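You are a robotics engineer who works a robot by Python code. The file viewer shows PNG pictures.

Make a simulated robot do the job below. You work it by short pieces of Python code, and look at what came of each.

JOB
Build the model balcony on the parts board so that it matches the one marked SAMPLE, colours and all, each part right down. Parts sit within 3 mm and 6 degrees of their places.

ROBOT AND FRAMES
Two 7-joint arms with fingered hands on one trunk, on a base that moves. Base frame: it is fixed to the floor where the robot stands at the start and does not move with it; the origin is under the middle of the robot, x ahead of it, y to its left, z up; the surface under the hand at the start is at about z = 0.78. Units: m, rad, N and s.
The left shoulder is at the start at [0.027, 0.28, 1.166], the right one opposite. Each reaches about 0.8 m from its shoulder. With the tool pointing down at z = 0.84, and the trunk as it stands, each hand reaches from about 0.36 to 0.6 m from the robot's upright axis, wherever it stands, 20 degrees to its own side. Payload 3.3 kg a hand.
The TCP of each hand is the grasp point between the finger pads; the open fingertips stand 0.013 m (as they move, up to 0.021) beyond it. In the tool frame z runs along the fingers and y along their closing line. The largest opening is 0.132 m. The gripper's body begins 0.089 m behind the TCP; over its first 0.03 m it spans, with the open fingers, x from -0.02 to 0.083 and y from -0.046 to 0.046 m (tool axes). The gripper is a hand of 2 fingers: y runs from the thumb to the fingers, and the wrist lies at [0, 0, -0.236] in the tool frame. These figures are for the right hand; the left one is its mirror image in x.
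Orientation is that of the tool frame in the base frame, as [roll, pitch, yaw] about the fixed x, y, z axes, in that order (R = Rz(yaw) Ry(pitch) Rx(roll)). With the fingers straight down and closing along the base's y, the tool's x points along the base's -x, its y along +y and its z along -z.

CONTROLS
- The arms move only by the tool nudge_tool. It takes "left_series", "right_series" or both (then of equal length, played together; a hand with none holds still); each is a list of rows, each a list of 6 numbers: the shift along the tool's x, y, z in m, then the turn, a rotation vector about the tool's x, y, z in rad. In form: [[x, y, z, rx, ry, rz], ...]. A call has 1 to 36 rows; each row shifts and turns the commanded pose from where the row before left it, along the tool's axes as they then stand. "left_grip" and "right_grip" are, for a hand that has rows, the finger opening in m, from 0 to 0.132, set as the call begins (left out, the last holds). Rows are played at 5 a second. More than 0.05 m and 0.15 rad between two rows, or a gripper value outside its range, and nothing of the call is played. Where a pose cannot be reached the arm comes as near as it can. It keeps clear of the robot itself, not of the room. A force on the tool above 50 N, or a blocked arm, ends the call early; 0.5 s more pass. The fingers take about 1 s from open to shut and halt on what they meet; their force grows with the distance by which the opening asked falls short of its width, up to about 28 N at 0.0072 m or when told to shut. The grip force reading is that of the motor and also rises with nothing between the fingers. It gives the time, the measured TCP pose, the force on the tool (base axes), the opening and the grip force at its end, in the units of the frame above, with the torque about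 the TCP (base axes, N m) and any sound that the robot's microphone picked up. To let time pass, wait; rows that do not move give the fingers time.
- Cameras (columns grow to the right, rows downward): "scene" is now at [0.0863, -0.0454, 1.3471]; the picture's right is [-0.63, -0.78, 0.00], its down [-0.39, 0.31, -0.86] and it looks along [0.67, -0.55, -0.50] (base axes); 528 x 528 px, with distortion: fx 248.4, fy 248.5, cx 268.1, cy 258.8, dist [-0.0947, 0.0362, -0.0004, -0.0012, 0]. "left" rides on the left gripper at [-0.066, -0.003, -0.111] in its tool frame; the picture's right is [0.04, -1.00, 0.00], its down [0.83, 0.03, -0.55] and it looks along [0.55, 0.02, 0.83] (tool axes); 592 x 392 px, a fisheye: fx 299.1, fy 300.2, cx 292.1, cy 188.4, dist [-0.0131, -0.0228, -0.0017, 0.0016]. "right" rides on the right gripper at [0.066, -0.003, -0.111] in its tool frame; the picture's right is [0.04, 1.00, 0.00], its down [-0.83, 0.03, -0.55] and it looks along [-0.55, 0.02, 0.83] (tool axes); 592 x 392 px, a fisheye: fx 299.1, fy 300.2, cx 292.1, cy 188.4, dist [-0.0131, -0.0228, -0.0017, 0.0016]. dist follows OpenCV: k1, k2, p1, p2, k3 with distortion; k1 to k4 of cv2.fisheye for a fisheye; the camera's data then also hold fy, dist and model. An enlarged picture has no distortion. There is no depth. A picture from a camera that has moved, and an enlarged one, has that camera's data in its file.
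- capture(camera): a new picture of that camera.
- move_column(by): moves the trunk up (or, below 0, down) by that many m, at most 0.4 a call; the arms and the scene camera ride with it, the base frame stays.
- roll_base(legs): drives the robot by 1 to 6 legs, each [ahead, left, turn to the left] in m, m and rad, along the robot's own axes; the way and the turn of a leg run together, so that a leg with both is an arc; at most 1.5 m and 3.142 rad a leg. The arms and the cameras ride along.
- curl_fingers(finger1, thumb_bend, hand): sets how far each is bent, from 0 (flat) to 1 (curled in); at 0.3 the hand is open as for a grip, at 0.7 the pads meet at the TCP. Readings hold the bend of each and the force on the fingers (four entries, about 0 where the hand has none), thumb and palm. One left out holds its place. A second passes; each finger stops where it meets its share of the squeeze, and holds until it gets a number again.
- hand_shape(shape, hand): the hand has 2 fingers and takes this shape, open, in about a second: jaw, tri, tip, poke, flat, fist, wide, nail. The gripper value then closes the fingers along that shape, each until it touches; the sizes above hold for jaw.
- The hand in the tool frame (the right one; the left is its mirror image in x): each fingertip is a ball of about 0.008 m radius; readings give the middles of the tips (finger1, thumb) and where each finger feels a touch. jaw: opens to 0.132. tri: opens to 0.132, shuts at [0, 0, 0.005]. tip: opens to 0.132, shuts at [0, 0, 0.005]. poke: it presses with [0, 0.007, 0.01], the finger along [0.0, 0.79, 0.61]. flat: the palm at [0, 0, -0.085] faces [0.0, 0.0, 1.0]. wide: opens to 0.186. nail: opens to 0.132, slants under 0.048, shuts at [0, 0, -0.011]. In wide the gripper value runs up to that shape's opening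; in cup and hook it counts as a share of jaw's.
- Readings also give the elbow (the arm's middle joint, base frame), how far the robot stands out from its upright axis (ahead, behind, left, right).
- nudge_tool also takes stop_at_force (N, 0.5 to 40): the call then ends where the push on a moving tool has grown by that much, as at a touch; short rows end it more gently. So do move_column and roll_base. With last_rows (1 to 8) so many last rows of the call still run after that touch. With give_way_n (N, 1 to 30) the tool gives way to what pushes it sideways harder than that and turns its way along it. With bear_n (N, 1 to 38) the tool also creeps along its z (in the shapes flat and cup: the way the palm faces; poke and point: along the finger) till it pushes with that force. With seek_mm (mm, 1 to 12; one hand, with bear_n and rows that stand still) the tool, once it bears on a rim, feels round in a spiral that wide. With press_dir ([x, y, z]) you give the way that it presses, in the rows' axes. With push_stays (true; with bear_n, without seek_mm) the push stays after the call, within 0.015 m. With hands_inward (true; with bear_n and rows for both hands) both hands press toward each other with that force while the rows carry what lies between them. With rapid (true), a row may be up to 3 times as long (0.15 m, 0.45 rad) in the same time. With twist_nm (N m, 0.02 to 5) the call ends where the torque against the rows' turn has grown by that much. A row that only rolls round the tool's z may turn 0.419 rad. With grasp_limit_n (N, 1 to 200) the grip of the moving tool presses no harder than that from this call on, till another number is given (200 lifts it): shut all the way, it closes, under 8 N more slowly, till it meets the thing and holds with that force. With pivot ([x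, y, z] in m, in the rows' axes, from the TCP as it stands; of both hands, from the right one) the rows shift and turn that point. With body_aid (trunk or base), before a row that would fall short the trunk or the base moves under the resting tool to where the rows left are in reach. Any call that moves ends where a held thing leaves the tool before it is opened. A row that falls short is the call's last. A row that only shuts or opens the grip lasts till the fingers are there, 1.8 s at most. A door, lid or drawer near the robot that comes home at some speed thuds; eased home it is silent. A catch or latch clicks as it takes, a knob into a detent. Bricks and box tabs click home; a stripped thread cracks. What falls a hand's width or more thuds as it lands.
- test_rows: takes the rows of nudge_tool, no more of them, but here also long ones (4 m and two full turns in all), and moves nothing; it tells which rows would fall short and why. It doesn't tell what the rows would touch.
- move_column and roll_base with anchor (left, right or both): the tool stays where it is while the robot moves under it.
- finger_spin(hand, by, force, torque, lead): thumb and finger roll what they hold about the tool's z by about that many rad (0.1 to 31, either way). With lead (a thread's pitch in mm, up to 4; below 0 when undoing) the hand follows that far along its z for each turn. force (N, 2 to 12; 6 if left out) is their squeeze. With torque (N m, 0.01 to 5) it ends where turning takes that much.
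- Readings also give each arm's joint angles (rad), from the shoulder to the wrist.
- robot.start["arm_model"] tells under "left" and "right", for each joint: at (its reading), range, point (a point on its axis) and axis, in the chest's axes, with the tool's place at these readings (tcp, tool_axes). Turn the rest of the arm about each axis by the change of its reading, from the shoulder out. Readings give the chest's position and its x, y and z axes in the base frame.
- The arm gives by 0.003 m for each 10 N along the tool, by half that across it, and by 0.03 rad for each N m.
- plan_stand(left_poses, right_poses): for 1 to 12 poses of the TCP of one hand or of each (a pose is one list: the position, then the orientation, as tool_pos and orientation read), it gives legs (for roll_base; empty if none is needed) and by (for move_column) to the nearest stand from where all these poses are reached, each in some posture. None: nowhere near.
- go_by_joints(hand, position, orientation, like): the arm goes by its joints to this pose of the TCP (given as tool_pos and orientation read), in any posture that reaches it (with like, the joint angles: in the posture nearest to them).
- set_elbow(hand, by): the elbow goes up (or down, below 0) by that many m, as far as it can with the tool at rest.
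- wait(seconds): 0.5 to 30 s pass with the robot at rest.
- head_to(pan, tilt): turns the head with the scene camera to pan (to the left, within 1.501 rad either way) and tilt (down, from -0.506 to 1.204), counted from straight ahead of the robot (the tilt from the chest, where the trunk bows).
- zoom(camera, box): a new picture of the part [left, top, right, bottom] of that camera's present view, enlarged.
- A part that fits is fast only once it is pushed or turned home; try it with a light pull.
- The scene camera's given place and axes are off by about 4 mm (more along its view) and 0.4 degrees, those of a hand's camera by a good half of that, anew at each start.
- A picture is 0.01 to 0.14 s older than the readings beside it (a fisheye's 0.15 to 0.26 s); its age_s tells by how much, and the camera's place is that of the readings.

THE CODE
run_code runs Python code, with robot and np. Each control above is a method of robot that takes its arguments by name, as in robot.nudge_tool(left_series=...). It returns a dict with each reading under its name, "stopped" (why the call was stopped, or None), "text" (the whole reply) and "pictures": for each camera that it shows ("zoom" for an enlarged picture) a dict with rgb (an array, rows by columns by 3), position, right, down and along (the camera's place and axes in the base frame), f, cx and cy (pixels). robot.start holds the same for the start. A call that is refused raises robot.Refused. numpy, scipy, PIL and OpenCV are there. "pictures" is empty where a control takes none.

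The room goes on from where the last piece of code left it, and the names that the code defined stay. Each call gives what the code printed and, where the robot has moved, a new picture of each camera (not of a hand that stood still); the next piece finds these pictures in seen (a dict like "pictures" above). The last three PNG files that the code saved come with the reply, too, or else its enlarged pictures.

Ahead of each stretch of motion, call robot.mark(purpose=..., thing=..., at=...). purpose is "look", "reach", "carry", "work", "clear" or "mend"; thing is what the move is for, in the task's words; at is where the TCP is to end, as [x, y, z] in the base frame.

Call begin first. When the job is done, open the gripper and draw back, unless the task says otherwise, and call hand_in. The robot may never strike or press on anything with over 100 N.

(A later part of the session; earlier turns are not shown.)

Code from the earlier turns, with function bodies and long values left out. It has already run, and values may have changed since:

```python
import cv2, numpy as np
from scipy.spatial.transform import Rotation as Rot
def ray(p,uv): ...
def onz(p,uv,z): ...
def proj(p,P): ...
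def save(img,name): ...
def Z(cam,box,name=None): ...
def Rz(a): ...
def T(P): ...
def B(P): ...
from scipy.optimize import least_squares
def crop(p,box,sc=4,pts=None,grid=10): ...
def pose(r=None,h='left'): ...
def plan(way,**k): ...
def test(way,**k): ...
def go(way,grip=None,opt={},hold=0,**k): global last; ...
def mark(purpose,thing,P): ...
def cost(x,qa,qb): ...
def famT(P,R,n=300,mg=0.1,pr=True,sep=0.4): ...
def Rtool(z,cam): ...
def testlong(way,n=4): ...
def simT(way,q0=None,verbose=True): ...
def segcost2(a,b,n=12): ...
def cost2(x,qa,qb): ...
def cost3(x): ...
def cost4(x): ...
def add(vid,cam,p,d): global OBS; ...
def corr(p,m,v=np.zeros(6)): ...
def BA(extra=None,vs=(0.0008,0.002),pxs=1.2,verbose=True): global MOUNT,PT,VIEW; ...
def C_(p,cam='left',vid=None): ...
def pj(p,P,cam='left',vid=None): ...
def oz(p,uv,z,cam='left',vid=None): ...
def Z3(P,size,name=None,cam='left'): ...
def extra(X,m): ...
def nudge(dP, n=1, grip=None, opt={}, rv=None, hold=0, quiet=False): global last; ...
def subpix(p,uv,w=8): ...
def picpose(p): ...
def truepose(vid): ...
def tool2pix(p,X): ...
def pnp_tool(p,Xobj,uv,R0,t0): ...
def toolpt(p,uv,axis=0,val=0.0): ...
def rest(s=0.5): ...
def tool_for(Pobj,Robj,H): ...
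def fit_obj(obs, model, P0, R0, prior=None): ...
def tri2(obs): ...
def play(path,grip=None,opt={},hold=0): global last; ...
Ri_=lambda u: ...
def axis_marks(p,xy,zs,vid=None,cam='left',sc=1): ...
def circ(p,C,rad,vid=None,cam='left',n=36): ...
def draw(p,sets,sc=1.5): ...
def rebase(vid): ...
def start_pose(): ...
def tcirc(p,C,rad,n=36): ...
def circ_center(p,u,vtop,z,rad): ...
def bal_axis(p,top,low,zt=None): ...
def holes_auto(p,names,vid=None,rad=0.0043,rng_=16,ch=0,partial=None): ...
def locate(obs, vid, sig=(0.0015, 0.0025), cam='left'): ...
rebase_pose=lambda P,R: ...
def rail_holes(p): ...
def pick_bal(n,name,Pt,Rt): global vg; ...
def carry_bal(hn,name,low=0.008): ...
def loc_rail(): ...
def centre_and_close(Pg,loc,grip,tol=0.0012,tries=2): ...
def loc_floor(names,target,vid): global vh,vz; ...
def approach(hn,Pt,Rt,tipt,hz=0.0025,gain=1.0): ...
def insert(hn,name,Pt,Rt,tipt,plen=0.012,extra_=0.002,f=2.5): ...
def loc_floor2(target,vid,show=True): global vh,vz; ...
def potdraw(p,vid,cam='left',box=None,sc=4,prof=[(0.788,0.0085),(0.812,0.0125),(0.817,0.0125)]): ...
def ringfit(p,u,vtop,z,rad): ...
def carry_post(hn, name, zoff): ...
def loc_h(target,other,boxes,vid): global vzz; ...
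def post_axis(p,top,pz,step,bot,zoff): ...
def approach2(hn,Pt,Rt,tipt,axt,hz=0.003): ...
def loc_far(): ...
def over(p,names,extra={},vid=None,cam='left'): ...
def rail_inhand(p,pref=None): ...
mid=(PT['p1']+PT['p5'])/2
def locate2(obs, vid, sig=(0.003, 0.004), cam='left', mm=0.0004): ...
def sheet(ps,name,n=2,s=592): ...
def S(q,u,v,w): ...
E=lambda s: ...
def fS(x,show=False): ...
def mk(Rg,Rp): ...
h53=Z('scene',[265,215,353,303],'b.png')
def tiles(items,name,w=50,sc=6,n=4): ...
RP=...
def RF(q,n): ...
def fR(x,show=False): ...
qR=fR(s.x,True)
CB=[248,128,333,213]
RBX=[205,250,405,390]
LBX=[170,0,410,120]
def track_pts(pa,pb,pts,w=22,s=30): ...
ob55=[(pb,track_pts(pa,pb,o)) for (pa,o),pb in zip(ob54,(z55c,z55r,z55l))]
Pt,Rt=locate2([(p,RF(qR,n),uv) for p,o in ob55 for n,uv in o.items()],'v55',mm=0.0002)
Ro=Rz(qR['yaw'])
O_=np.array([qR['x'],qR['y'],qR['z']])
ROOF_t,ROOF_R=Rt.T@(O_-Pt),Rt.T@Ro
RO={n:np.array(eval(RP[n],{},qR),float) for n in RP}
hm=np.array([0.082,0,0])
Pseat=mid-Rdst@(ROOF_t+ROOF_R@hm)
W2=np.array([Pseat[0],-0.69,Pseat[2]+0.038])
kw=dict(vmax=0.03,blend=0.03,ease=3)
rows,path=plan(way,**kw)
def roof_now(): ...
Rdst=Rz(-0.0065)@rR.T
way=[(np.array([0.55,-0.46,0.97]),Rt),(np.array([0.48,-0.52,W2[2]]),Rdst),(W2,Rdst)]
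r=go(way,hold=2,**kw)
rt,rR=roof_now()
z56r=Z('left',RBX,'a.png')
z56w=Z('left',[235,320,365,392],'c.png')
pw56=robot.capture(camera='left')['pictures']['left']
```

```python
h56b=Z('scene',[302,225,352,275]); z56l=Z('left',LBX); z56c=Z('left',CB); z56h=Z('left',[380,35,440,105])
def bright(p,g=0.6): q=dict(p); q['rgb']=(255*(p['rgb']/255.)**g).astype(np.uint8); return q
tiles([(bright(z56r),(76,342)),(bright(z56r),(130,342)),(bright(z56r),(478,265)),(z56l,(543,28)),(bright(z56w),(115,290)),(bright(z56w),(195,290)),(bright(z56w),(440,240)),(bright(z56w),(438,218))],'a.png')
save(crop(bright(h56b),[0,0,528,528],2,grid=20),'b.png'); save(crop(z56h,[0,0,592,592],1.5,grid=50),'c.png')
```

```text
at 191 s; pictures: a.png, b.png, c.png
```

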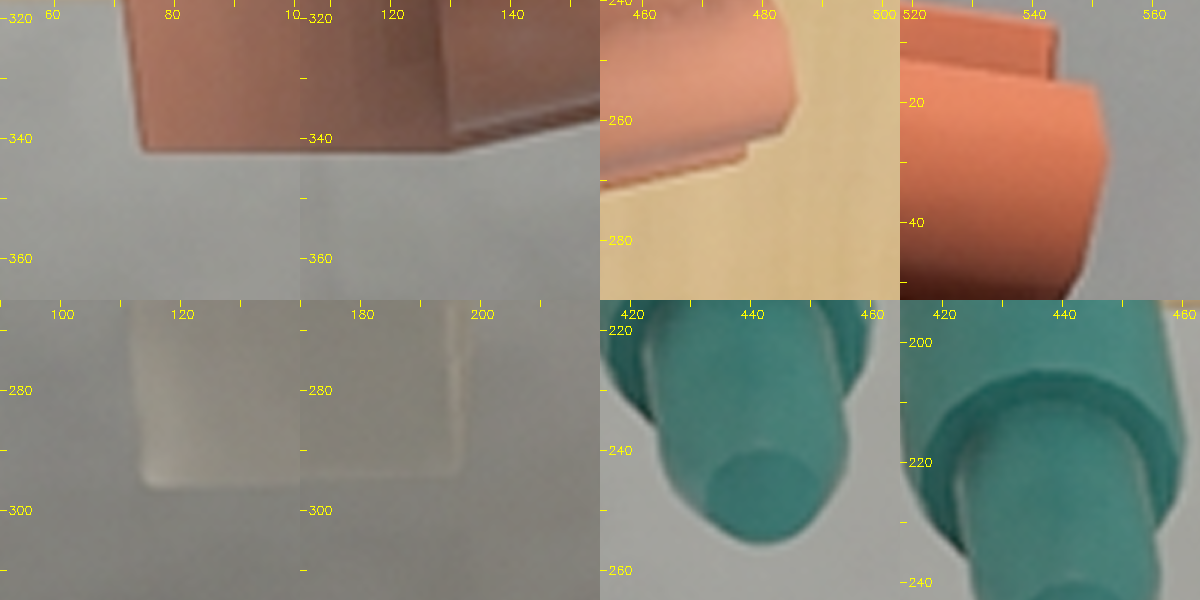

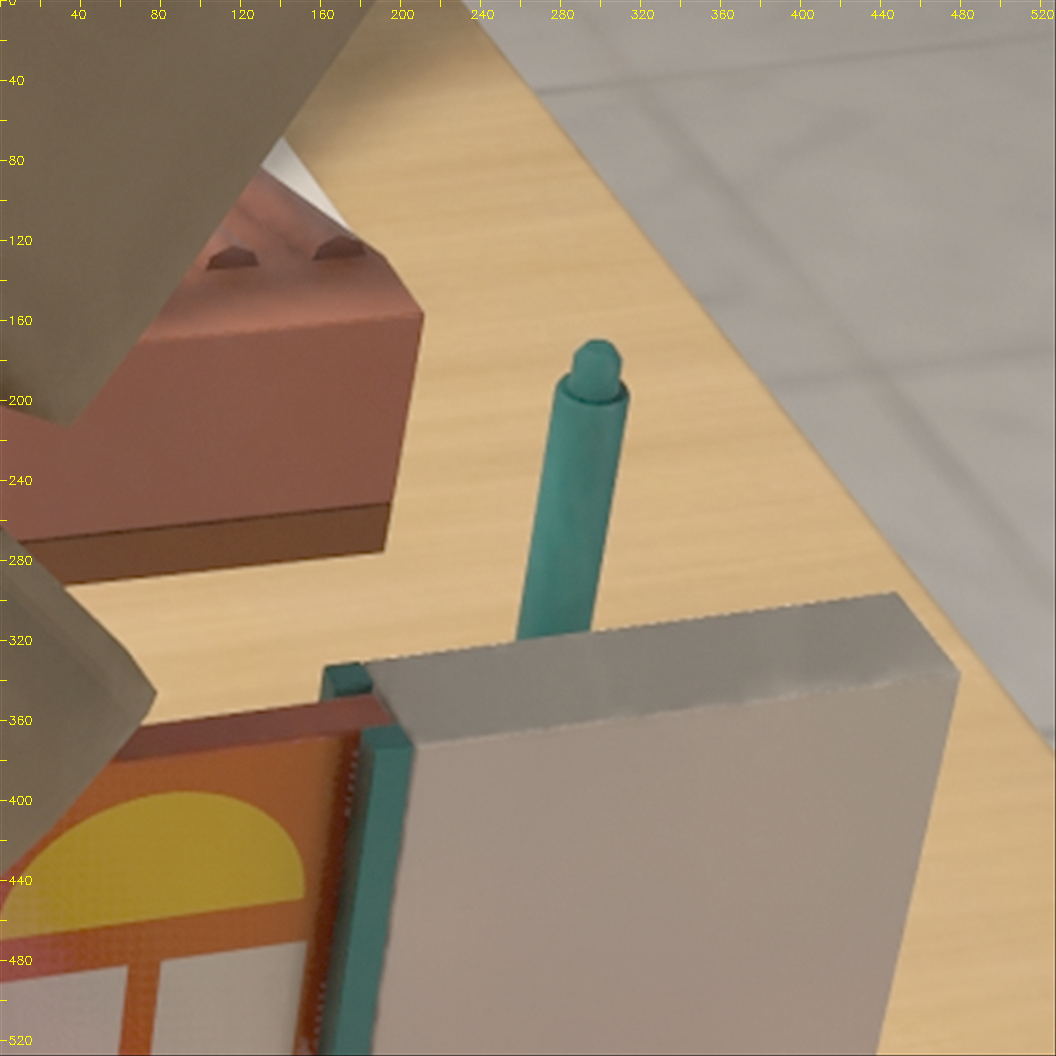

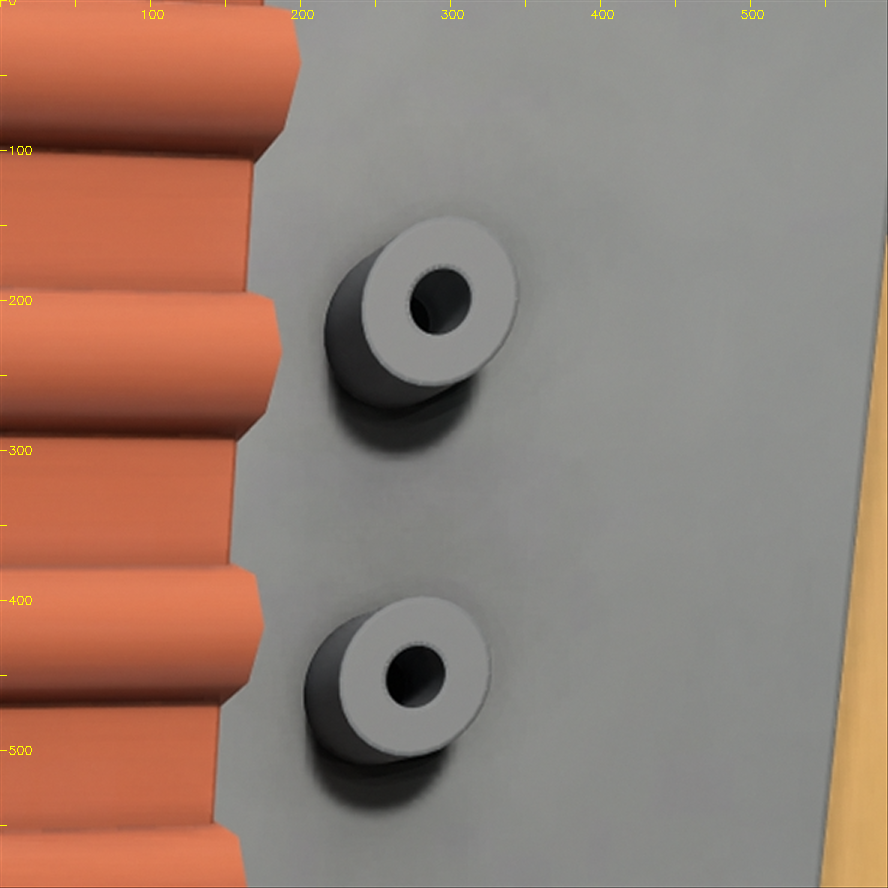

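```python
PT['hoA']=np.array([0.632,-0.5751,0.803]); PT['hoB']=np.array([0.6316,-0.6251,0.803])
E0={n:tool2pix(p,ROOF_t+ROOF_R@RO[n])-np.array(uv) for p,o in ob55 for n,uv in o.items()}
def joint(hand_roof,hand_fix,head_roof,head_fix,head_lines=(),v0=None,verbose=True):
    p0=hand_roof[0][0]; Pp,Rp=picpose(p0)
    def unpack(x):
        v=x[:6]; h=x[6:12]; Rr=Rot.from_rotvec(x[15:18]).as_matrix()@ROOF_R; c=np.array([qR['ca'],0,0.047]); t=ROOF_t+ROOF_R@c+x[12:15]-Rr@c
        P,R=picpose(corr(p0,v)); return v,h,t,Rr,P,R
    def f(x):
        v,h,t,Rr,P,R=unpack(x); out=[]
        for p,o in hand_roof:
            for n,uv in o.items(): out.append((tool2pix(p,t+Rr@RO[n])-np.array(uv)-E0.get(n,0))/(3.0 if n[0]=='c' else 0.7))
        for p,X,uv,mm in hand_fix: out.append((proj(corr(p,MOUNT['left'],v),B(X))-np.array(uv))/np.hypot(mm*p['f']/np.linalg.norm(T(p['position'])-X),0.7))
        for p,X,uv in head_fix: out.append((proj(corr(p,MOUNT['scene'],h),B(X))-np.array(uv))/1.3)
        for p,n,uv in head_roof: out.append((proj(corr(p,MOUNT['scene'],h),B(P+R@(t+Rr@RO[n])))-np.array(uv))/1.5)
        for p,a,b,uv in head_lines:
            c=corr(p,MOUNT['scene'],h); A,Bp=[proj(c,B(P+R@(t+Rr@RO[n]))) for n in (a,b)]; d=(Bp-A)/np.linalg.norm(Bp-A); out.append([(d[0]*(uv[1]-A[1])-d[1]*(uv[0]-A[0]))/1.0])
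        return np.r_[np.concatenate(out),(v-(0 if v0 is None else v0))/np.repeat((0.002,0.003),3),h/np.repeat((0.005,0.006),3),x[12:15]/0.0006]
    s=least_squares(f,np.zeros(18),x_scale=0.001,loss='soft_l1'); v,h,t,Rr,P,R=unpack(s.x)
    if verbose:
        print('v',(v*1000).round(1),'h',(h*1000).round(1),'inhand',(ROOF_R.T@s.x[12:15]*1000).round(1),(ROOF_R.T@s.x[15:18]*1000).round(1)); print('res',s.fun[:-15].round(1))
        cov=np.linalg.inv(s.jac.T@s.jac); sm=[]
        for xx in np.random.multivariate_normal(s.x,cov,100):
            _,_,t_,Rr_,P_,R_=unpack(xx); sm.append(np.r_[P_+R_@(t_+Rr_@[0.082,0.09,0]),P_+R_@(t_+Rr_@[0.082,-0.09,0])])
        print('sigma holes mm',(np.std(sm,0)*1000).round(1))
    return P,R,t,Rr,v,h
ch=track_pts(ob55[0][0],z56c,ob55[0][1])
hand_roof=[(z56r,dict(BR=(74.7,342.5),kR=(130,342.3),FR=(477.5,266.5))),(z56l,dict(FL=(544.5,7.8))),(z56c,ch)]
hand_fix=[(z56w,PT['wRbo'],(113.5,296.5),0.0005),(z56w,PT['wRfo'],(196,294.3),0.0005),(z56w,PT['p5'],(438.3,222.5),0.001),(z56h,PT['hoA'],(293.5,200),0.001),(z56h,PT['hoB'],(277,450.5),0.001)]
head_fix=[(h56b,PT[k],uv) for k,uv in dict(wRfo=(448.5,295.5),wRbo=(480,335.5),wRbi=(206,372),gRb=(182,365),gRf=(162.5,333)).items()]
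head_roof=[(h56b,'BR',(212,157)),(h56b,'BRp',(195.3,251)),(h56b,'BRb',(192,275.3))]
Pt,Rt,rt,rR,v56,hh=joint(hand_roof,hand_fix,head_roof,head_fix,[(h56b,'BRb','BLb',(33,293))])
VIEW['v56']=v56; VIEW['h56']=hh
print(Pt,pose()[0],'roof rot',Rot.from_matrix(Rt@rR).as_rotvec(),'origin',Pt+Rt@rt)
print('p5 hand',oz(z56w,(438.3,222.5),1.004,vid='v56'),'head',oz(h56b,(296,193.5),1.004,'scene','h56'))
tiles([(bright(h53),(44,210)),(bright(h53),(391,168)),(bright(h53),(35,295)),(bright(h53),(487,238)),(bright(h53),(203,275)),(bright(h53),(328,260))],'a.png',n=3,sc=8)
```

```text
cLb [-1.8  3.3] 0.99; cLf [-2.7  0.1] 0.94; cRb [-2.9  0.7] 0.98; cRf [-4.  4.] 0.97; 
v [-0.5  1.9  0.1  2.5  1.5  0.4] h [ 0.3  1.6 -1.4  0.1  1.1 -4.6] inhand [ 0.   0.  -0.4] [ 24.6 -16.9  -4. ]
res [-0.9  0.2  1.   0.   0.   0.1  0.  -0.1 -0.1 -0.  -0.   1.8  0.2 -0.4 -0.2 -0.5 -0.8 -1.   0.8  0.4 -0.3 -0.2  0.4 -0.   0.1 -0.4  0.  -0.9 -0.2  0.5  0.6
 -0.2  3.8  7.2 -1.  -1.3 -0.3 -0.3  0.2 -0.  -0.5  0.9 -0.1]
sigma holes mm [0.7 0.4 0.6 0.4 0.4 0.4]
[ 0.4597 -0.6901  1.0923] [ 0.4595 -0.6885  1.0921] roof rot [ 0.0226 -0.0075 -0.0097] origin [ 0.412  -0.6888  1.042 ]
p5 hand [ 0.4926 -0.8755  1.004 ] head [ 0.4923 -0.8748  1.004 ]
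at 191 s; pictures: a.png
```

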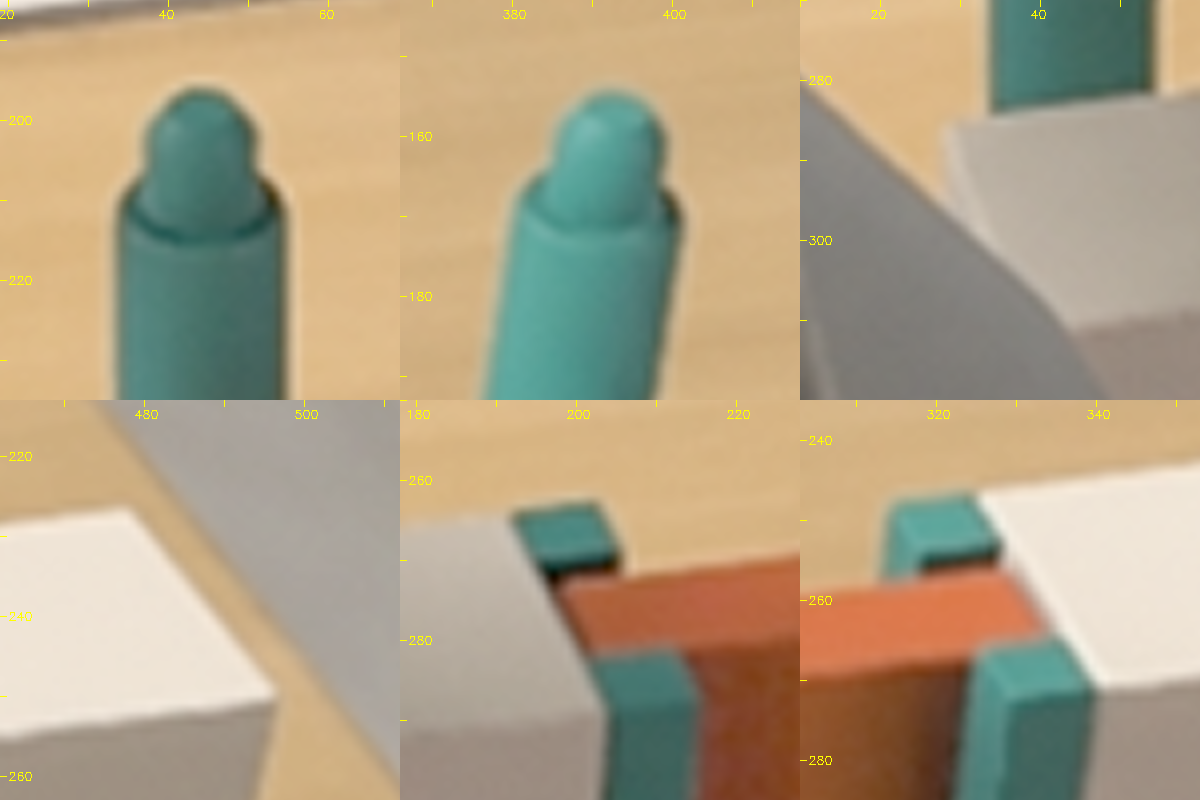

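```python
hp=dict(wLfo=(28,285.3),wRfo=(478.3,226.3),wRbo=(496.5,250),gLf=(203,262.7),wLfi=(191.7,264.3),wLbi=(203.7,288.3),gLb=(215,287.3),gRf=(314,247.7),wRfi=(325,246.5),gRb=(329,272),wRbi=(340,271))
def f(h): return np.r_[np.concatenate([(proj(corr(h53,MOUNT['scene'],h),B(PT[k]))-np.array(uv))/0.8 for k,uv in hp.items()]),h/np.repeat((0.005,0.006),3)]
s=least_squares(f,np.zeros(6),x_scale=0.001); VIEW['h53']=s.x; print(s.fun.round(1))
print('p1',oz(h53,(44.3,210.5),1.004,'scene','h53'),'p5',oz(h53,(391,168),1.004,'scene','h53'),PT['p1'],PT['p5'])
head_fix=[(h56b,PT[k],uv) for k,uv in dict(wRfo=(448.5,295.5),wRbo=(480,335.5),wRbi=(206,372),gRf=(162.5,333)).items()]
Pt,Rt,rt,rR,v56,hh=joint(hand_roof,hand_fix,head_roof,head_fix,[(h56b,'BRb','BLb',(33,293))])
print(Pt,pose()[0],'roof rot',Rot.from_matrix(Rt@rR).as_rotvec(),'origin',Pt+Rt@rt)
```

```text
[ 0.3 -0.5  0.2 -0.3 -0.1 -0.1 -0.6 -0.2 -1.3 -0.4  0.4  1.   0.9  0.2  0.1  0.  -0.1  0.1 -0.1  0.4  0.3 -0.2  0.2  0.3 -0.5  0.1 -0.  -0.1]
p1 [ 0.494 -0.695  1.004] p5 [ 0.4927 -0.8751  1.004 ] [ 0.4937 -0.6952  1.004 ] [ 0.4923 -0.8753  1.004 ]
v [-0.3  1.7 -0.1  2.3  0.8  0.6] h [-0.9  1.4 -2.3  0.4  2.2 -2.9] inhand [ 0.   0.1 -0.4] [ 24.6 -16.8  -4. ]
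res [-0.9  0.3  1.   0.1  0.   0.1  0.  -0.1 -0.  -0.  -0.   1.8  0.2 -0.4 -0.2 -0.5 -0.7 -1.1  0.7  0.3 -0.4 -0.2  0.3  0.1  0.  -0.3  0.1 -0.7 -0.1  0.6  1.3
  0.3 -0.3 -0.7 -0.4 -0.3  0.2 -0.1 -0.4  0.8  0.1]
sigma holes mm [0.6 0.5 0.6 0.4 0.5 0.5]
[ 0.4599 -0.6899  1.0924] [ 0.4595 -0.6885  1.0921] roof rot [ 0.0224 -0.0069 -0.01  ] origin [ 0.4121 -0.6886  1.0422]
at 191 s; pictures: none, as the robot has not moved
```

```python
PT['p1']=np.array([0.4939,-0.6951,1.004]); PT['p5']=np.array([0.4925,-0.8752,1.004]); mid=(PT['p1']+PT['p5'])/2
def seat_pose(rt,rR,creep=(0,0,0)):
    c=np.array([qR['ca'],0,0.047]); rR2=rR@Rot.from_rotvec(creep).as_matrix(); rt2=rt+rR@c-rR2@c
    Rd=Rz(-0.0078)@rR2.T; return mid-Rd@(rt2+rR2@hm),Rd
Pseat,Rdst=seat_pose(rt,rR,(0.008,-0.005,-0.001)); print(Pseat)
rebase_pose(Pt,Rt)
mark('carry','roof',Pseat+[0,0,0.0125])
r=go([(Pseat+[0,0.008,0.028],Rdst),(Pseat+[0,0,0.0125],Rdst)],vmax=0.025,blend=0.008,hold=1)
rest(0.3); z57r=Z('left',RBX); z57l=Z('left',LBX); z57c=Z('left',CB); h57b=Z('scene',[302,225,352,275]); z57h=Z('left',[380,0,460,60],'c.png')
ch=track_pts(ob55[0][0],z57c,ob55[0][1])
tiles([(bright(z57r),(78,335)),(bright(z57r),(130,335)),(bright(z57r),(478,260)),(z57l,(548,20))],'a.png')
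save(crop(bright(h57b),[0,0,528,528],2,grid=20),'b.png')
```

```text
[ 0.4593 -0.7846  1.0539]
t 192.7 stopped None | T [ 0.4587 -0.783   1.0662] F [0.2, 0.3, -3.1] tq [-0.02, -0.02, 0.01] w 0.0181 gf 28.1
   q [2.274, 0.405, 2.018, 1.299, 0.883, 1.1, 1.218] elbow [ 0.27  -0.75   1.391] base [-0.1563 -0.536 ] -88.43
   err mm [-0.6  1.6 -0.2] rot mrad [ 2.3 -2.  -3.9] rows 8
    ["left joints allow a turn about the tool's z of: [4.538, -2.443]", 'stops so far: 1']
cLb [-2.   3.6] 0.99; cLf [-2.8  0.4] 0.94; cRb [-2.8  0.7] 0.98; cRf [-4.  4.] 0.97;
at 193 s; pictures: scene, left, c.png, a.png, b.png
```

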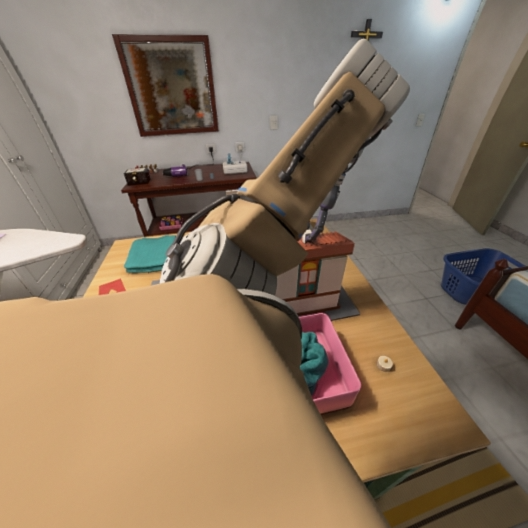

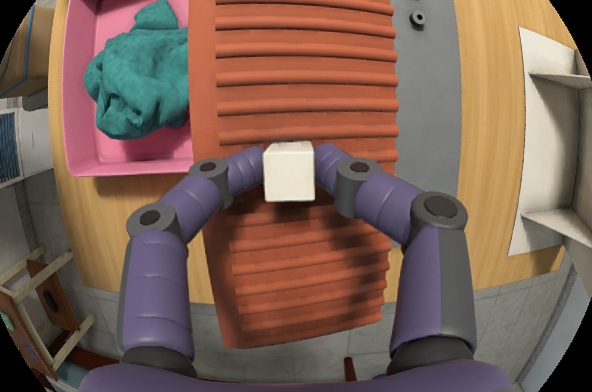

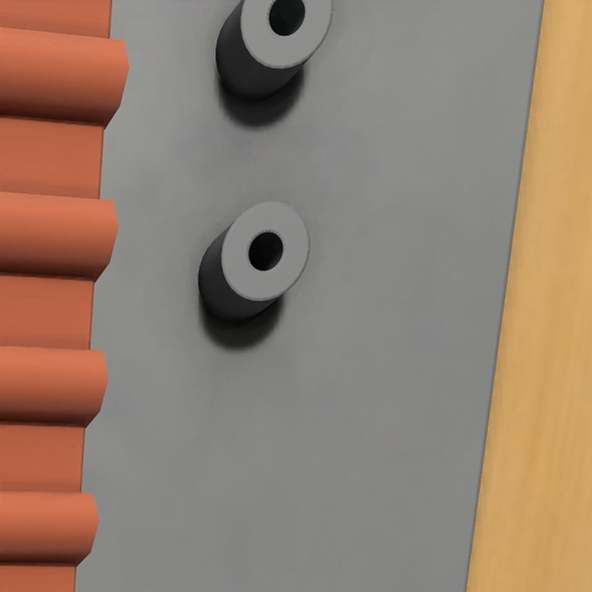

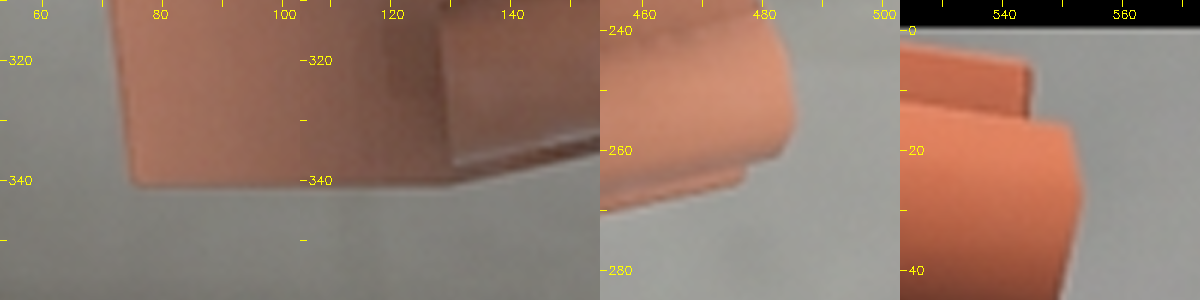

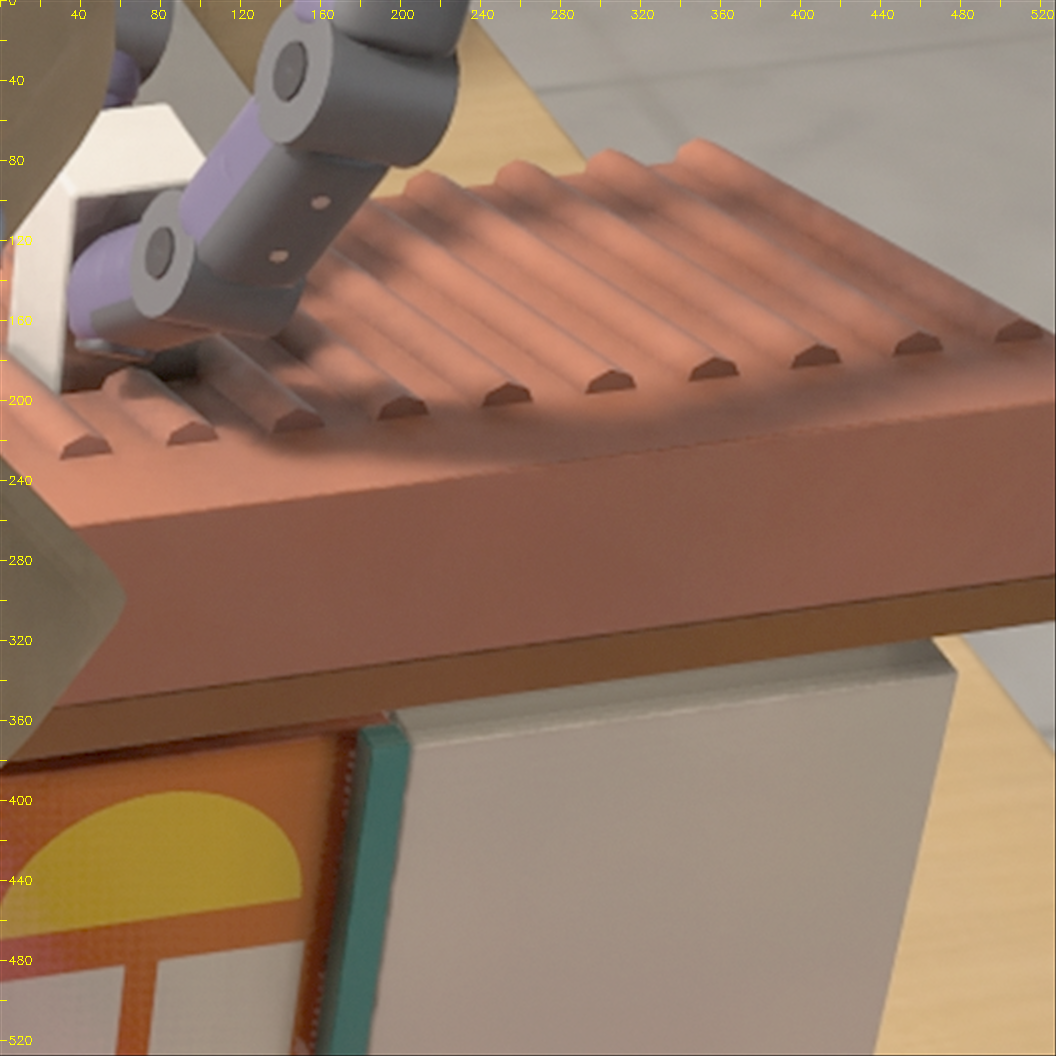

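```python
h57c=Z('scene',[316,226,366,276])
save(crop(bright(h57c),[200,100,480,380],4,grid=10),'a.png')
save(np.hstack([crop(bright(h57b),[0,330,120,420],5,grid=10),crop(bright(h57b),[160,330,280,420],5,grid=10)]),'b.png')
```

```text
at 193 s; pictures: a.png, b.png
```

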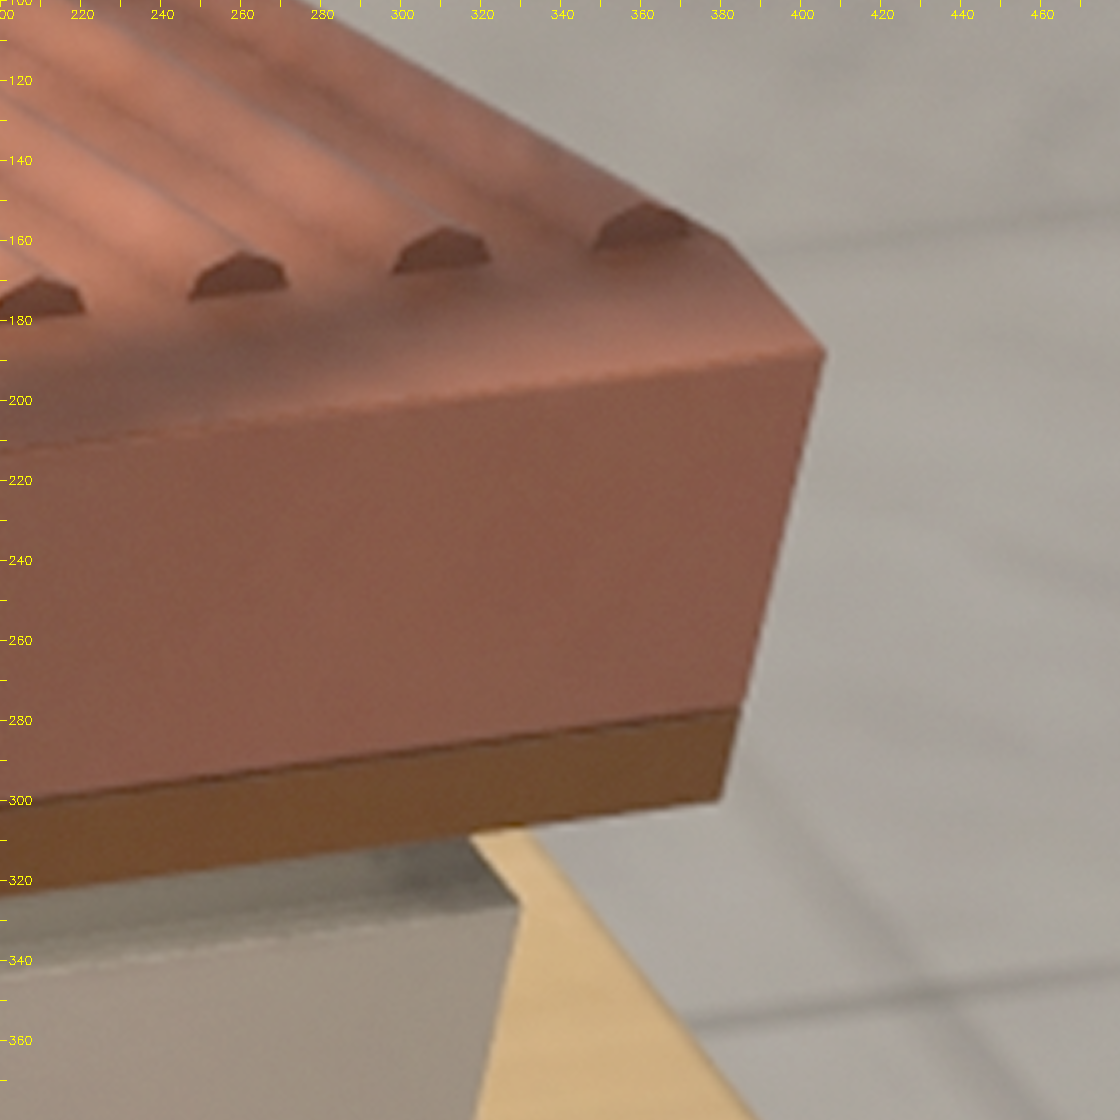

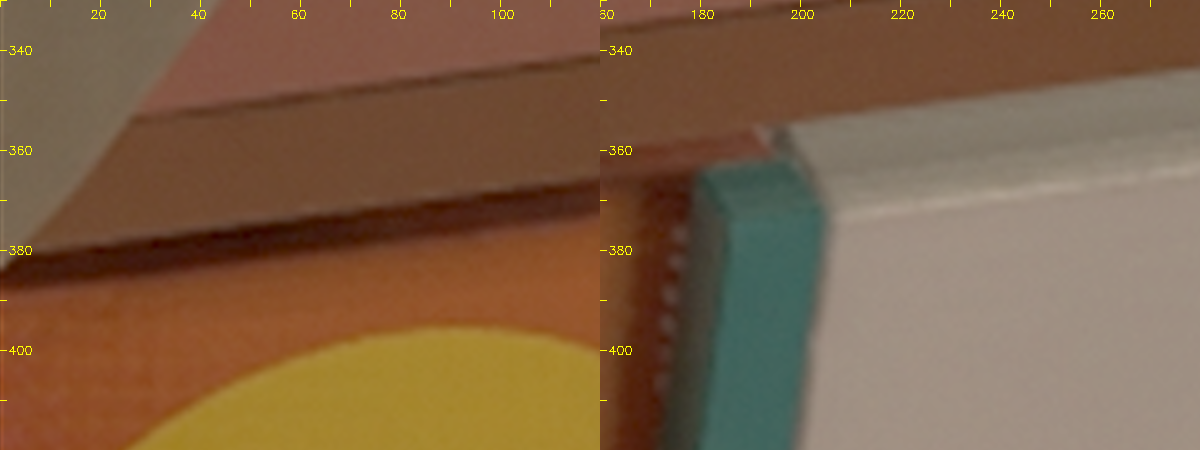

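```python
VIEW['v56']=v56
hoA=oz(z56h,(293.5,200),0.803,vid='v56'); hoB=oz(z56h,(277,450.5),0.803,vid='v56')
hand_roof=[(z57r,dict(BR=(75.3,341.3),kR=(130.3,341),FR=(477,265.5))),(z57l,dict(FL=(545,5.7))),(z57c,ch)]
hand_fix=[(z57h,hoA,(287,16.5),0.0007),(z57h,hoB,(266,251.3),0.0007)]
head_fix=[(h57c,PT['wRbo'],(330.3,326)),(h57b,PT['wRbo'],(478.5,335.5)),(h57b,PT['wRbi'],(205,372)),(h57b,PT['gRb'],(186,373.5))]
head_roof=[(h57c,'BR',(406.3,188)),(h57c,'BRp',(385,276.5)),(h57c,'BRb',(380,299.8)),(h57c,'kR',(381,160))]
Pt,Rt,rt,rR,v57,hh=joint(hand_roof,hand_fix,head_roof,head_fix,[(h57b,'BRb','BLb',(8,381)),(h57b,'BRb','BLb',(192,354.7))],v0=v56*0.7)
print(Pt,pose()[0],'roof rot',Rot.from_matrix(Rt@rR).as_rotvec(),'origin',Pt+Rt@rt)
for b,k in ((0.09,'p1'),(-0.09,'p5')): print(k,(Pt+Rt@(rt+rR@[0.082,b,0])-PT[k])*1000)
```

```text
v [-3.8  1.8 -0.6  4.9  4.4 -0.1] h [ 0.5 -0.3 -1.  -1.7  0.7 -1.1] inhand [-0.   0.1 -0.4] [ 27.4 -17.1  -3.8]
res [-1.3  0.1  0.9  0.1  0.4 -0.2  0.1  0.1 -0.1 -0.1 -0.1  1.7  0.  -0.4 -0.3 -0.5  0.2 -0.7  0.1  0.2 -0.2 -0.7  0.3 -0.   0.6  0.2 -0.1  1.1 -0.  -0.4  0.1
  0.3 -0.3  1.  -0.3 -0.8 -1.4  0.8]
sigma holes mm [0.8 0.6 0.6 1.  0.6 0.9]
[ 0.4559 -0.7844  1.0667] [ 0.4587 -0.783   1.0662] roof rot [ 0.003   0.0001 -0.0067] origin [ 0.4078 -0.7842  1.0168]
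p1 [-3.4836  0.3912 13.0652]
p5 [-3.2843  0.4961 12.5272]
at 193 s; pictures: none, as the robot has not moved
```

```python
pw57=robot.capture(camera='left')['pictures']['left']
def match(pa,va,pb,vb,mask,zs=(0.0,0.2,0.4,0.6,0.78,0.80,0.83,0.86,0.9),w=7,s=6,maxn=160):
    ca,cb=corr(pa,MOUNT['left'],va),corr(pb,MOUNT['left'],vb)
    ga=cv2.GaussianBlur(pa['rgb'].astype(np.float32),(0,0),0.6); gb=cv2.GaussianBlur(pb['rgb'].astype(np.float32),(0,0),0.6)
    fs=cv2.goodFeaturesToTrack(cv2.cvtColor(pb['rgb'],cv2.COLOR_RGB2GRAY),maxn,0.004,7,mask=mask,blockSize=5)[:,0]
    out=[]; g=np.arange(-w,w+1)
    for u in fs:
        best=None
        for z in zs:
            try:
                X=[onz(cb,u+d,z) for d in ((0,0),(1,0),(0,1))]; a=np.array([proj(ca,x) for x in X])
            except Exception: continue
            if not(np.isfinite(a).all() and 10<a[0,0]<582 and 10<a[0,1]<382): continue
            J=np.array([a[1]-a[0],a[2]-a[0]]).T
            if not 0.3<np.linalg.det(J)<3: continue
            G=a[0]+np.stack(np.meshgrid(g,g),-1)@J.T
            t=cv2.remap(ga,G[...,0].astype(np.float32),G[...,1].astype(np.float32),cv2.INTER_CUBIC)
            S_=cv2.getRectSubPix(gb,(2*(w+s)+1,2*(w+s)+1),(float(u[0]),float(u[1])))
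            m=cv2.matchTemplate(S_,t,cv2.TM_CCOEFF_NORMED); j,i=np.unravel_index(m.argmax(),m.shape)
            if not(0<i<2*s and 0<j<2*s): continue
            if best is None or m.max()>best[0]:
                A=m[j-1:j+2,i-1:i+2]; H=np.array([[A[1,0]-2*A[1,1]+A[1,2],(A[2,2]-A[2,0]-A[0,2]+A[0,0])/4],[0,A[0,1]-2*A[1,1]+A[2,1]]]); H[1,0]=H[0,1]
                if np.linalg.eigvalsh(H).max()>-0.004: continue
                d=-np.linalg.solve(H,[(A[1,2]-A[1,0])/2,(A[2,1]-A[0,1])/2]); best=(m.max(),a[0],u+np.array([i-s,j-s])+d,z)
        if best and best[0]>0.93: out.append(best)
    return out
mask=np.full((392,592),255,np.uint8)
cv2.fillPoly(mask,[np.array([(178,0),(408,0),(408,170),(480,200),(485,392),(100,392),(110,200),(178,150)])],0)
cv2.rectangle(mask,(0,365),(592,392),0,-1); yy,xx=np.mgrid[:392,:592]; mask[np.hypot(xx-292,yy-188)>300]=0
M_=match(pw56,v56,pw57,v56,mask); print(len(M_))
im=pw57['rgb'].copy()
for c,a,b,z in M_: cv2.circle(im,tuple(np.round(b).astype(int)),2,(255,0,0) if z>0.7 else (0,255,255),-1)
save(cv2.resize(im,None,fx=2,fy=2),'a.png')
```

```text
99
at 193 s; pictures: a.png
```

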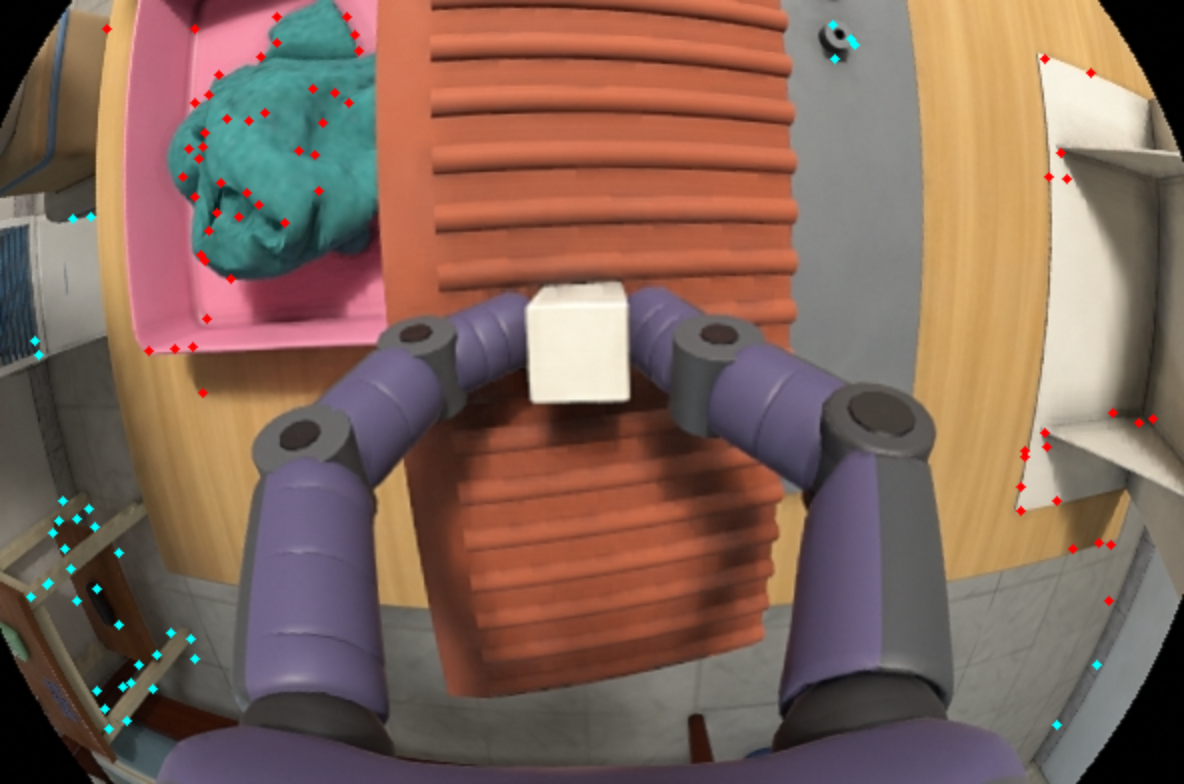

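```python
def epi_fun(pa,va,pb,M):
    ca=corr(pa,MOUNT['left'],va); da=ray(ca,np.array([m[1] for m in M])); ub=np.array([m[2] for m in M])
    def ex(v):
        cb=corr(pb,MOUNT['left'],v); db=ray(cb,ub); t=np.array(cb['position'])-ca['position']; n=np.cross(t,da); n/=np.linalg.norm(n,axis=1,keepdims=True)
        return (n*db).sum(1)*300/0.25
    return ex
ex=epi_fun(pw56,v56,pw57,M_)
def fv(v): return np.r_[ex(v),np.concatenate([(proj(corr(p,MOUNT['left'],v),B(X))-np.array(uv))/1.5 for p,X,uv,mm in hand_fix]),(v-v56)/np.repeat((0.003,0.006),3)]
s=least_squares(fv,v56,x_scale=0.001,loss='cauchy'); print('v57',(s.x*1000).round(1),'sig',(np.sqrt(np.diag(np.linalg.inv(s.jac.T@s.jac)))*1000).round(1),'med res px',np.median(np.abs(ex(s.x)))*0.25,s.fun[-10:].round(1))
v57e=s.x; Ce=np.linalg.inv(s.jac.T@s.jac)
Pe,Re=picpose(corr(z57r,v57e)); print(Pe,'roof rot',Rot.from_matrix(Re@rR).as_rotvec())
for b,k in ((0.09,'p1'),(-0.09,'p5')): print(k,(Pe+Re@(rt+rR@[0.082,b,0])-PT[k])*1000)
```

```text
v57 [-2.8  0.2 -2.9  1.2 -1.7  3.4] sig [0.4 0.6 0.3 0.6 0.5 1.7] med res px 0.2951432054500658 [-0.4 -0.9 -0.   0.5 -0.8 -0.5 -0.9 -0.2 -0.4  0.5]
[ 0.4564 -0.7826  1.0686] roof rot [-0.0007  0.0052 -0.0115]
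p1 [-2.8767  1.751  14.507 ]
p5 [-3.5412  1.8628 14.6391]
at 193 s; pictures: none, as the robot has not moved
```

```python
P0=np.array([0.4561,-0.7838,1.0671]); R0=Rot.from_rotvec(Rot.from_matrix(Re@Rt.T).as_rotvec()*0.5).as_matrix()@Rt
Pseat,Rdst=seat_pose(rt,rR); print(Pseat,(Pseat-P0)*1000,Rot.from_matrix(Rdst@R0.T).as_rotvec())
rebase_pose(P0,R0)
Rn=Rot.from_rotvec(Rot.from_matrix(Rdst@R0.T).as_rotvec()*0.6).as_matrix()@R0
d=(Pseat-P0); d[2]=0
mark('carry','roof',Pseat+[0,0,0.0095])
r=play([(P0+d*0.6+[0,0,-0.001],Rn),(P0+d*0.95+[0,0,-0.0033],Rn)],hold=1)
rest(0.3); z58r=Z('left',RBX); z58l=Z('left',LBX); z58c=Z('left',CB); h58b=Z('scene',[302,225,352,275]); h58c=Z('scene',[316,226,366,276]); z58h=Z('left',[380,0,460,60]); pw58=robot.capture(camera='left')['pictures']['left']
hr=[(pb,track_pts(pa,pb,o,w=14,s=10)) for (pa,o),pb in zip(hand_roof,(z58r,z58l,z58c))]
hf=track_pts(z57h,z58h,dict(A=(287,16.5),B=(266,251.3)),w=30,s=40)
save(crop(bright(h58c),[280,140,440,360],4,grid=10),'a.png')
save(np.hstack([crop(bright(h58b),[0,330,120,420],5,grid=10),crop(bright(h58b),[160,330,280,420],5,grid=10)]),'b.png')
```

```text
[ 0.4593 -0.7846  1.0539] [  3.2257  -0.8122 -13.2085] [-0.0012 -0.0026  0.0013]
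t 193.4 stopped None | T [ 0.4606 -0.7856  1.0629] F [0.6, 0.2, -3.4] tq [0.0, -0.01, 0.01] w 0.0181 gf 28.5
   q [2.269, 0.419, 2.03, 1.278, 0.878, 1.108, 1.223] elbow [ 0.275 -0.75   1.387] base [-0.1563 -0.536 ] -88.43
   err mm [ 1.4 -1.  -0.9] meanF None
BR [ 0.5 -1.9] 0.98; kR [ 1.4 -1.8] 0.99; FR [-0.2 -1.8] 0.99; 
FL [ 0.8 -2.1] 0.99; 
cLb [-0.1  0.8] 1.0; cLf [-0.1  0.2] 1.0; cRb [-0.   0.2] 1.0; cRf [0.3 0.4] 1.0; 
A [ -3.8 -27.3] 0.9; B [ -2.1 -22.9] 1.0;
at 193 s; pictures: scene, a.png, b.png
```

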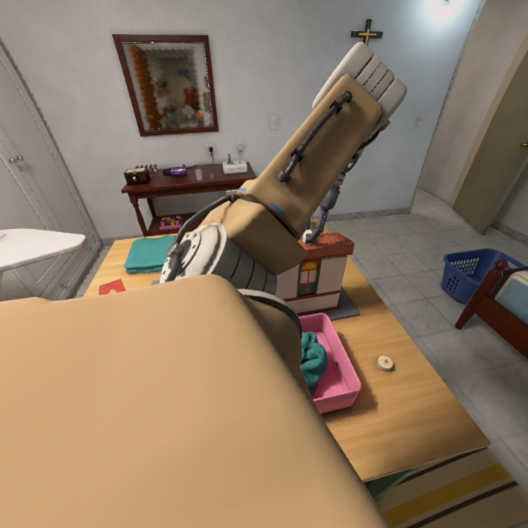

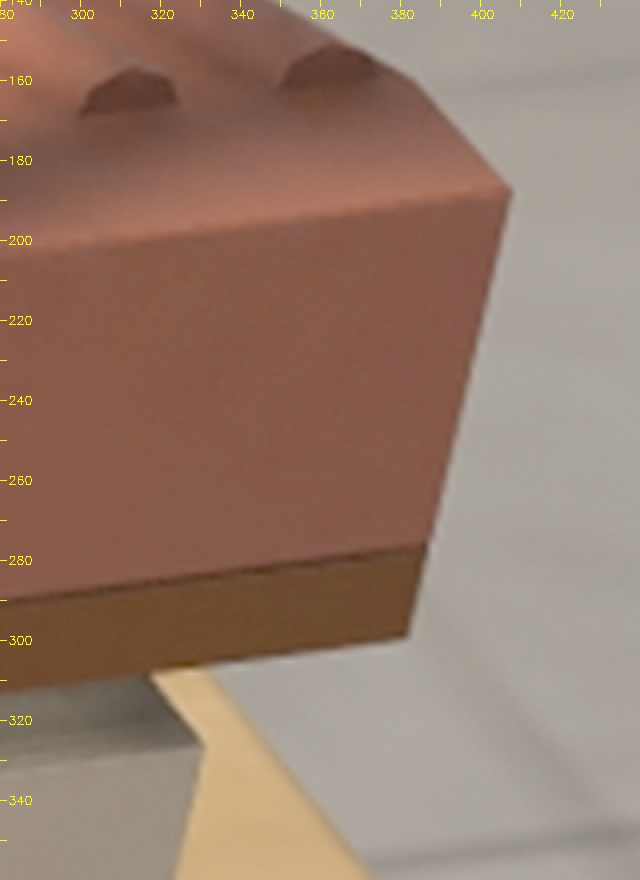

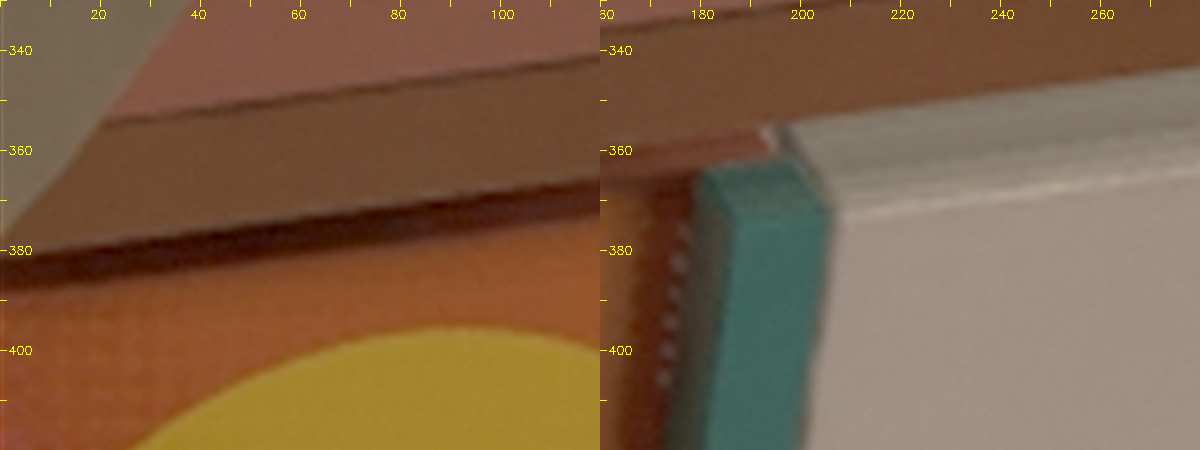

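```python
def tri_pts(pa,va,pb,vb,M):
    ca,cb=corr(pa,MOUNT['left'],va),corr(pb,MOUNT['left'],vb); out=[]
    for c,a,b,z in M:
        da,db=ray(ca,a),ray(cb,b); A=np.c_[da,-db]; t=np.linalg.lstsq(A,np.array(cb['position'])-ca['position'],rcond=None)[0]
        X=np.array(cb['position'])+db*t[1]; e=np.linalg.norm(ca['position']+da*t[0]-X)/abs(t[1])*300
        if t[1]>0.2 and e<0.8: out.append((X,b))
    return out
LM=tri_pts(pw56,v56,pw57,v57e,M_); print(len(LM))
def relpose(pb,v0):
    g0=cv2.cvtColor(pw57['rgb'],cv2.COLOR_RGB2GRAY); g1=cv2.cvtColor(pb['rgb'],cv2.COLOR_RGB2GRAY)
    g1=np.clip(g1*(g0.mean()/g1.mean()),0,255).astype(np.uint8)
    a=np.array([b for X,b in LM],np.float32); X=np.array([X for X,b in LM]); init=proj(corr(pb,MOUNT['left'],v0),X).astype(np.float32)
    b,st,_=cv2.calcOpticalFlowPyrLK(g0,g1,a.reshape(-1,1,2),init.reshape(-1,1,2).copy(),winSize=(15,15),maxLevel=1,flags=cv2.OPTFLOW_USE_INITIAL_FLOW); b=b[:,0]; ok=st[:,0]>0
    s=least_squares(lambda v:((proj(corr(pb,MOUNT['left'],v),X[ok])-b[ok])/0.15).ravel(),v0,x_scale=0.001,loss='cauchy')
    print('relpose',(s.x*1000).round(1),'med res',np.median(np.abs(s.fun))*0.15); return s.x
v58e=relpose(pw58,v57e)
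Pe8,Re8=picpose(corr(pw58,v58e)); print('moved mm',(Pe8-Pe)*1000,'rot',Rot.from_matrix(Re8@Re.T).as_rotvec()*1000)
hand_fix=[(z58h,hoB,hf['B'],0.0007)]
head_fix=[(h58c,PT['wRbo'],(331.3,326)),(h58b,PT['wRbi'],(206,372)),(h58b,PT['gRb'],(187,373.5))]
head_roof=[(h58c,'BR',(408.3,187.5)),(h58c,'BRp',(387,275.3)),(h58c,'BRb',(382,299)),(h58c,'kR',(383,159.5))]
Pt,Rt,rt,rR,v58,hh=joint(hr,hand_fix,head_roof,head_fix,[(h58b,'BRb','BLb',(8,380.5)),(h58b,'BRb','BLb',(192,354.5))],v0=v58e)
for nm,(P_,R_) in dict(joint=(Pt,Rt),hand=(Pe8,Re8),blend=(P0+Pe8-Pe,Re8@Re.T@R0)).items():
    print(nm,'rot',Rot.from_matrix(R_@rR).as_rotvec().round(4),[((P_+R_@(rt+rR@[0.082,b,0])-PT[k])*1000).round(1) for b,k in ((0.09,'p1'),(-0.09,'p5'))])
```

```text
71
relpose [-2.2  0.9 -1.2  1.5 -1.5  1.5] med res 0.09256825493540077
moved mm [ 2.8715 -2.8936 -3.7507] rot [-2.9368 -0.0972  0.4159]
v [-3.1  1.6 -0.8  1.9  0.9  0.9] h [ 0.6 -0.2 -0.6 -1.6  0.6 -0.7] inhand [ 0.   0.1 -0.5] [ 31.2 -17.9  -3.2]
res [-0.6  0.1  0.1 -0.   0.6 -0.1 -0.1 -0.  -0.  -0.  -0.1  1.9  0.2 -0.3 -0.3 -0.5  0.2 -0.2 -0.1 -0.9  0.6  0.1 -0.1  1.  -0.2 -0.4  0.3  0.5 -0.1  0.9 -0.3
 -0.7 -1.2  0.6]
sigma holes mm [0.7 0.5 0.8 0.9 0.5 0.9]
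joint rot [ 0.0004  0.0021 -0.0093] [array([-0.6, -1.7, 10.7]), array([-0.9, -1.6, 10.6])]
hand rot [ 0.0001  0.0043 -0.0105] [array([-0. , -1.1, 10.8]), array([-0.5, -1. , 10.8])]
blend rot [ 0.002   0.0018 -0.0081] [array([-0.4, -2.1,  9.5]), array([-0.4, -2. ,  9.1])]
at 193 s; pictures: none, as the robot has not moved
```

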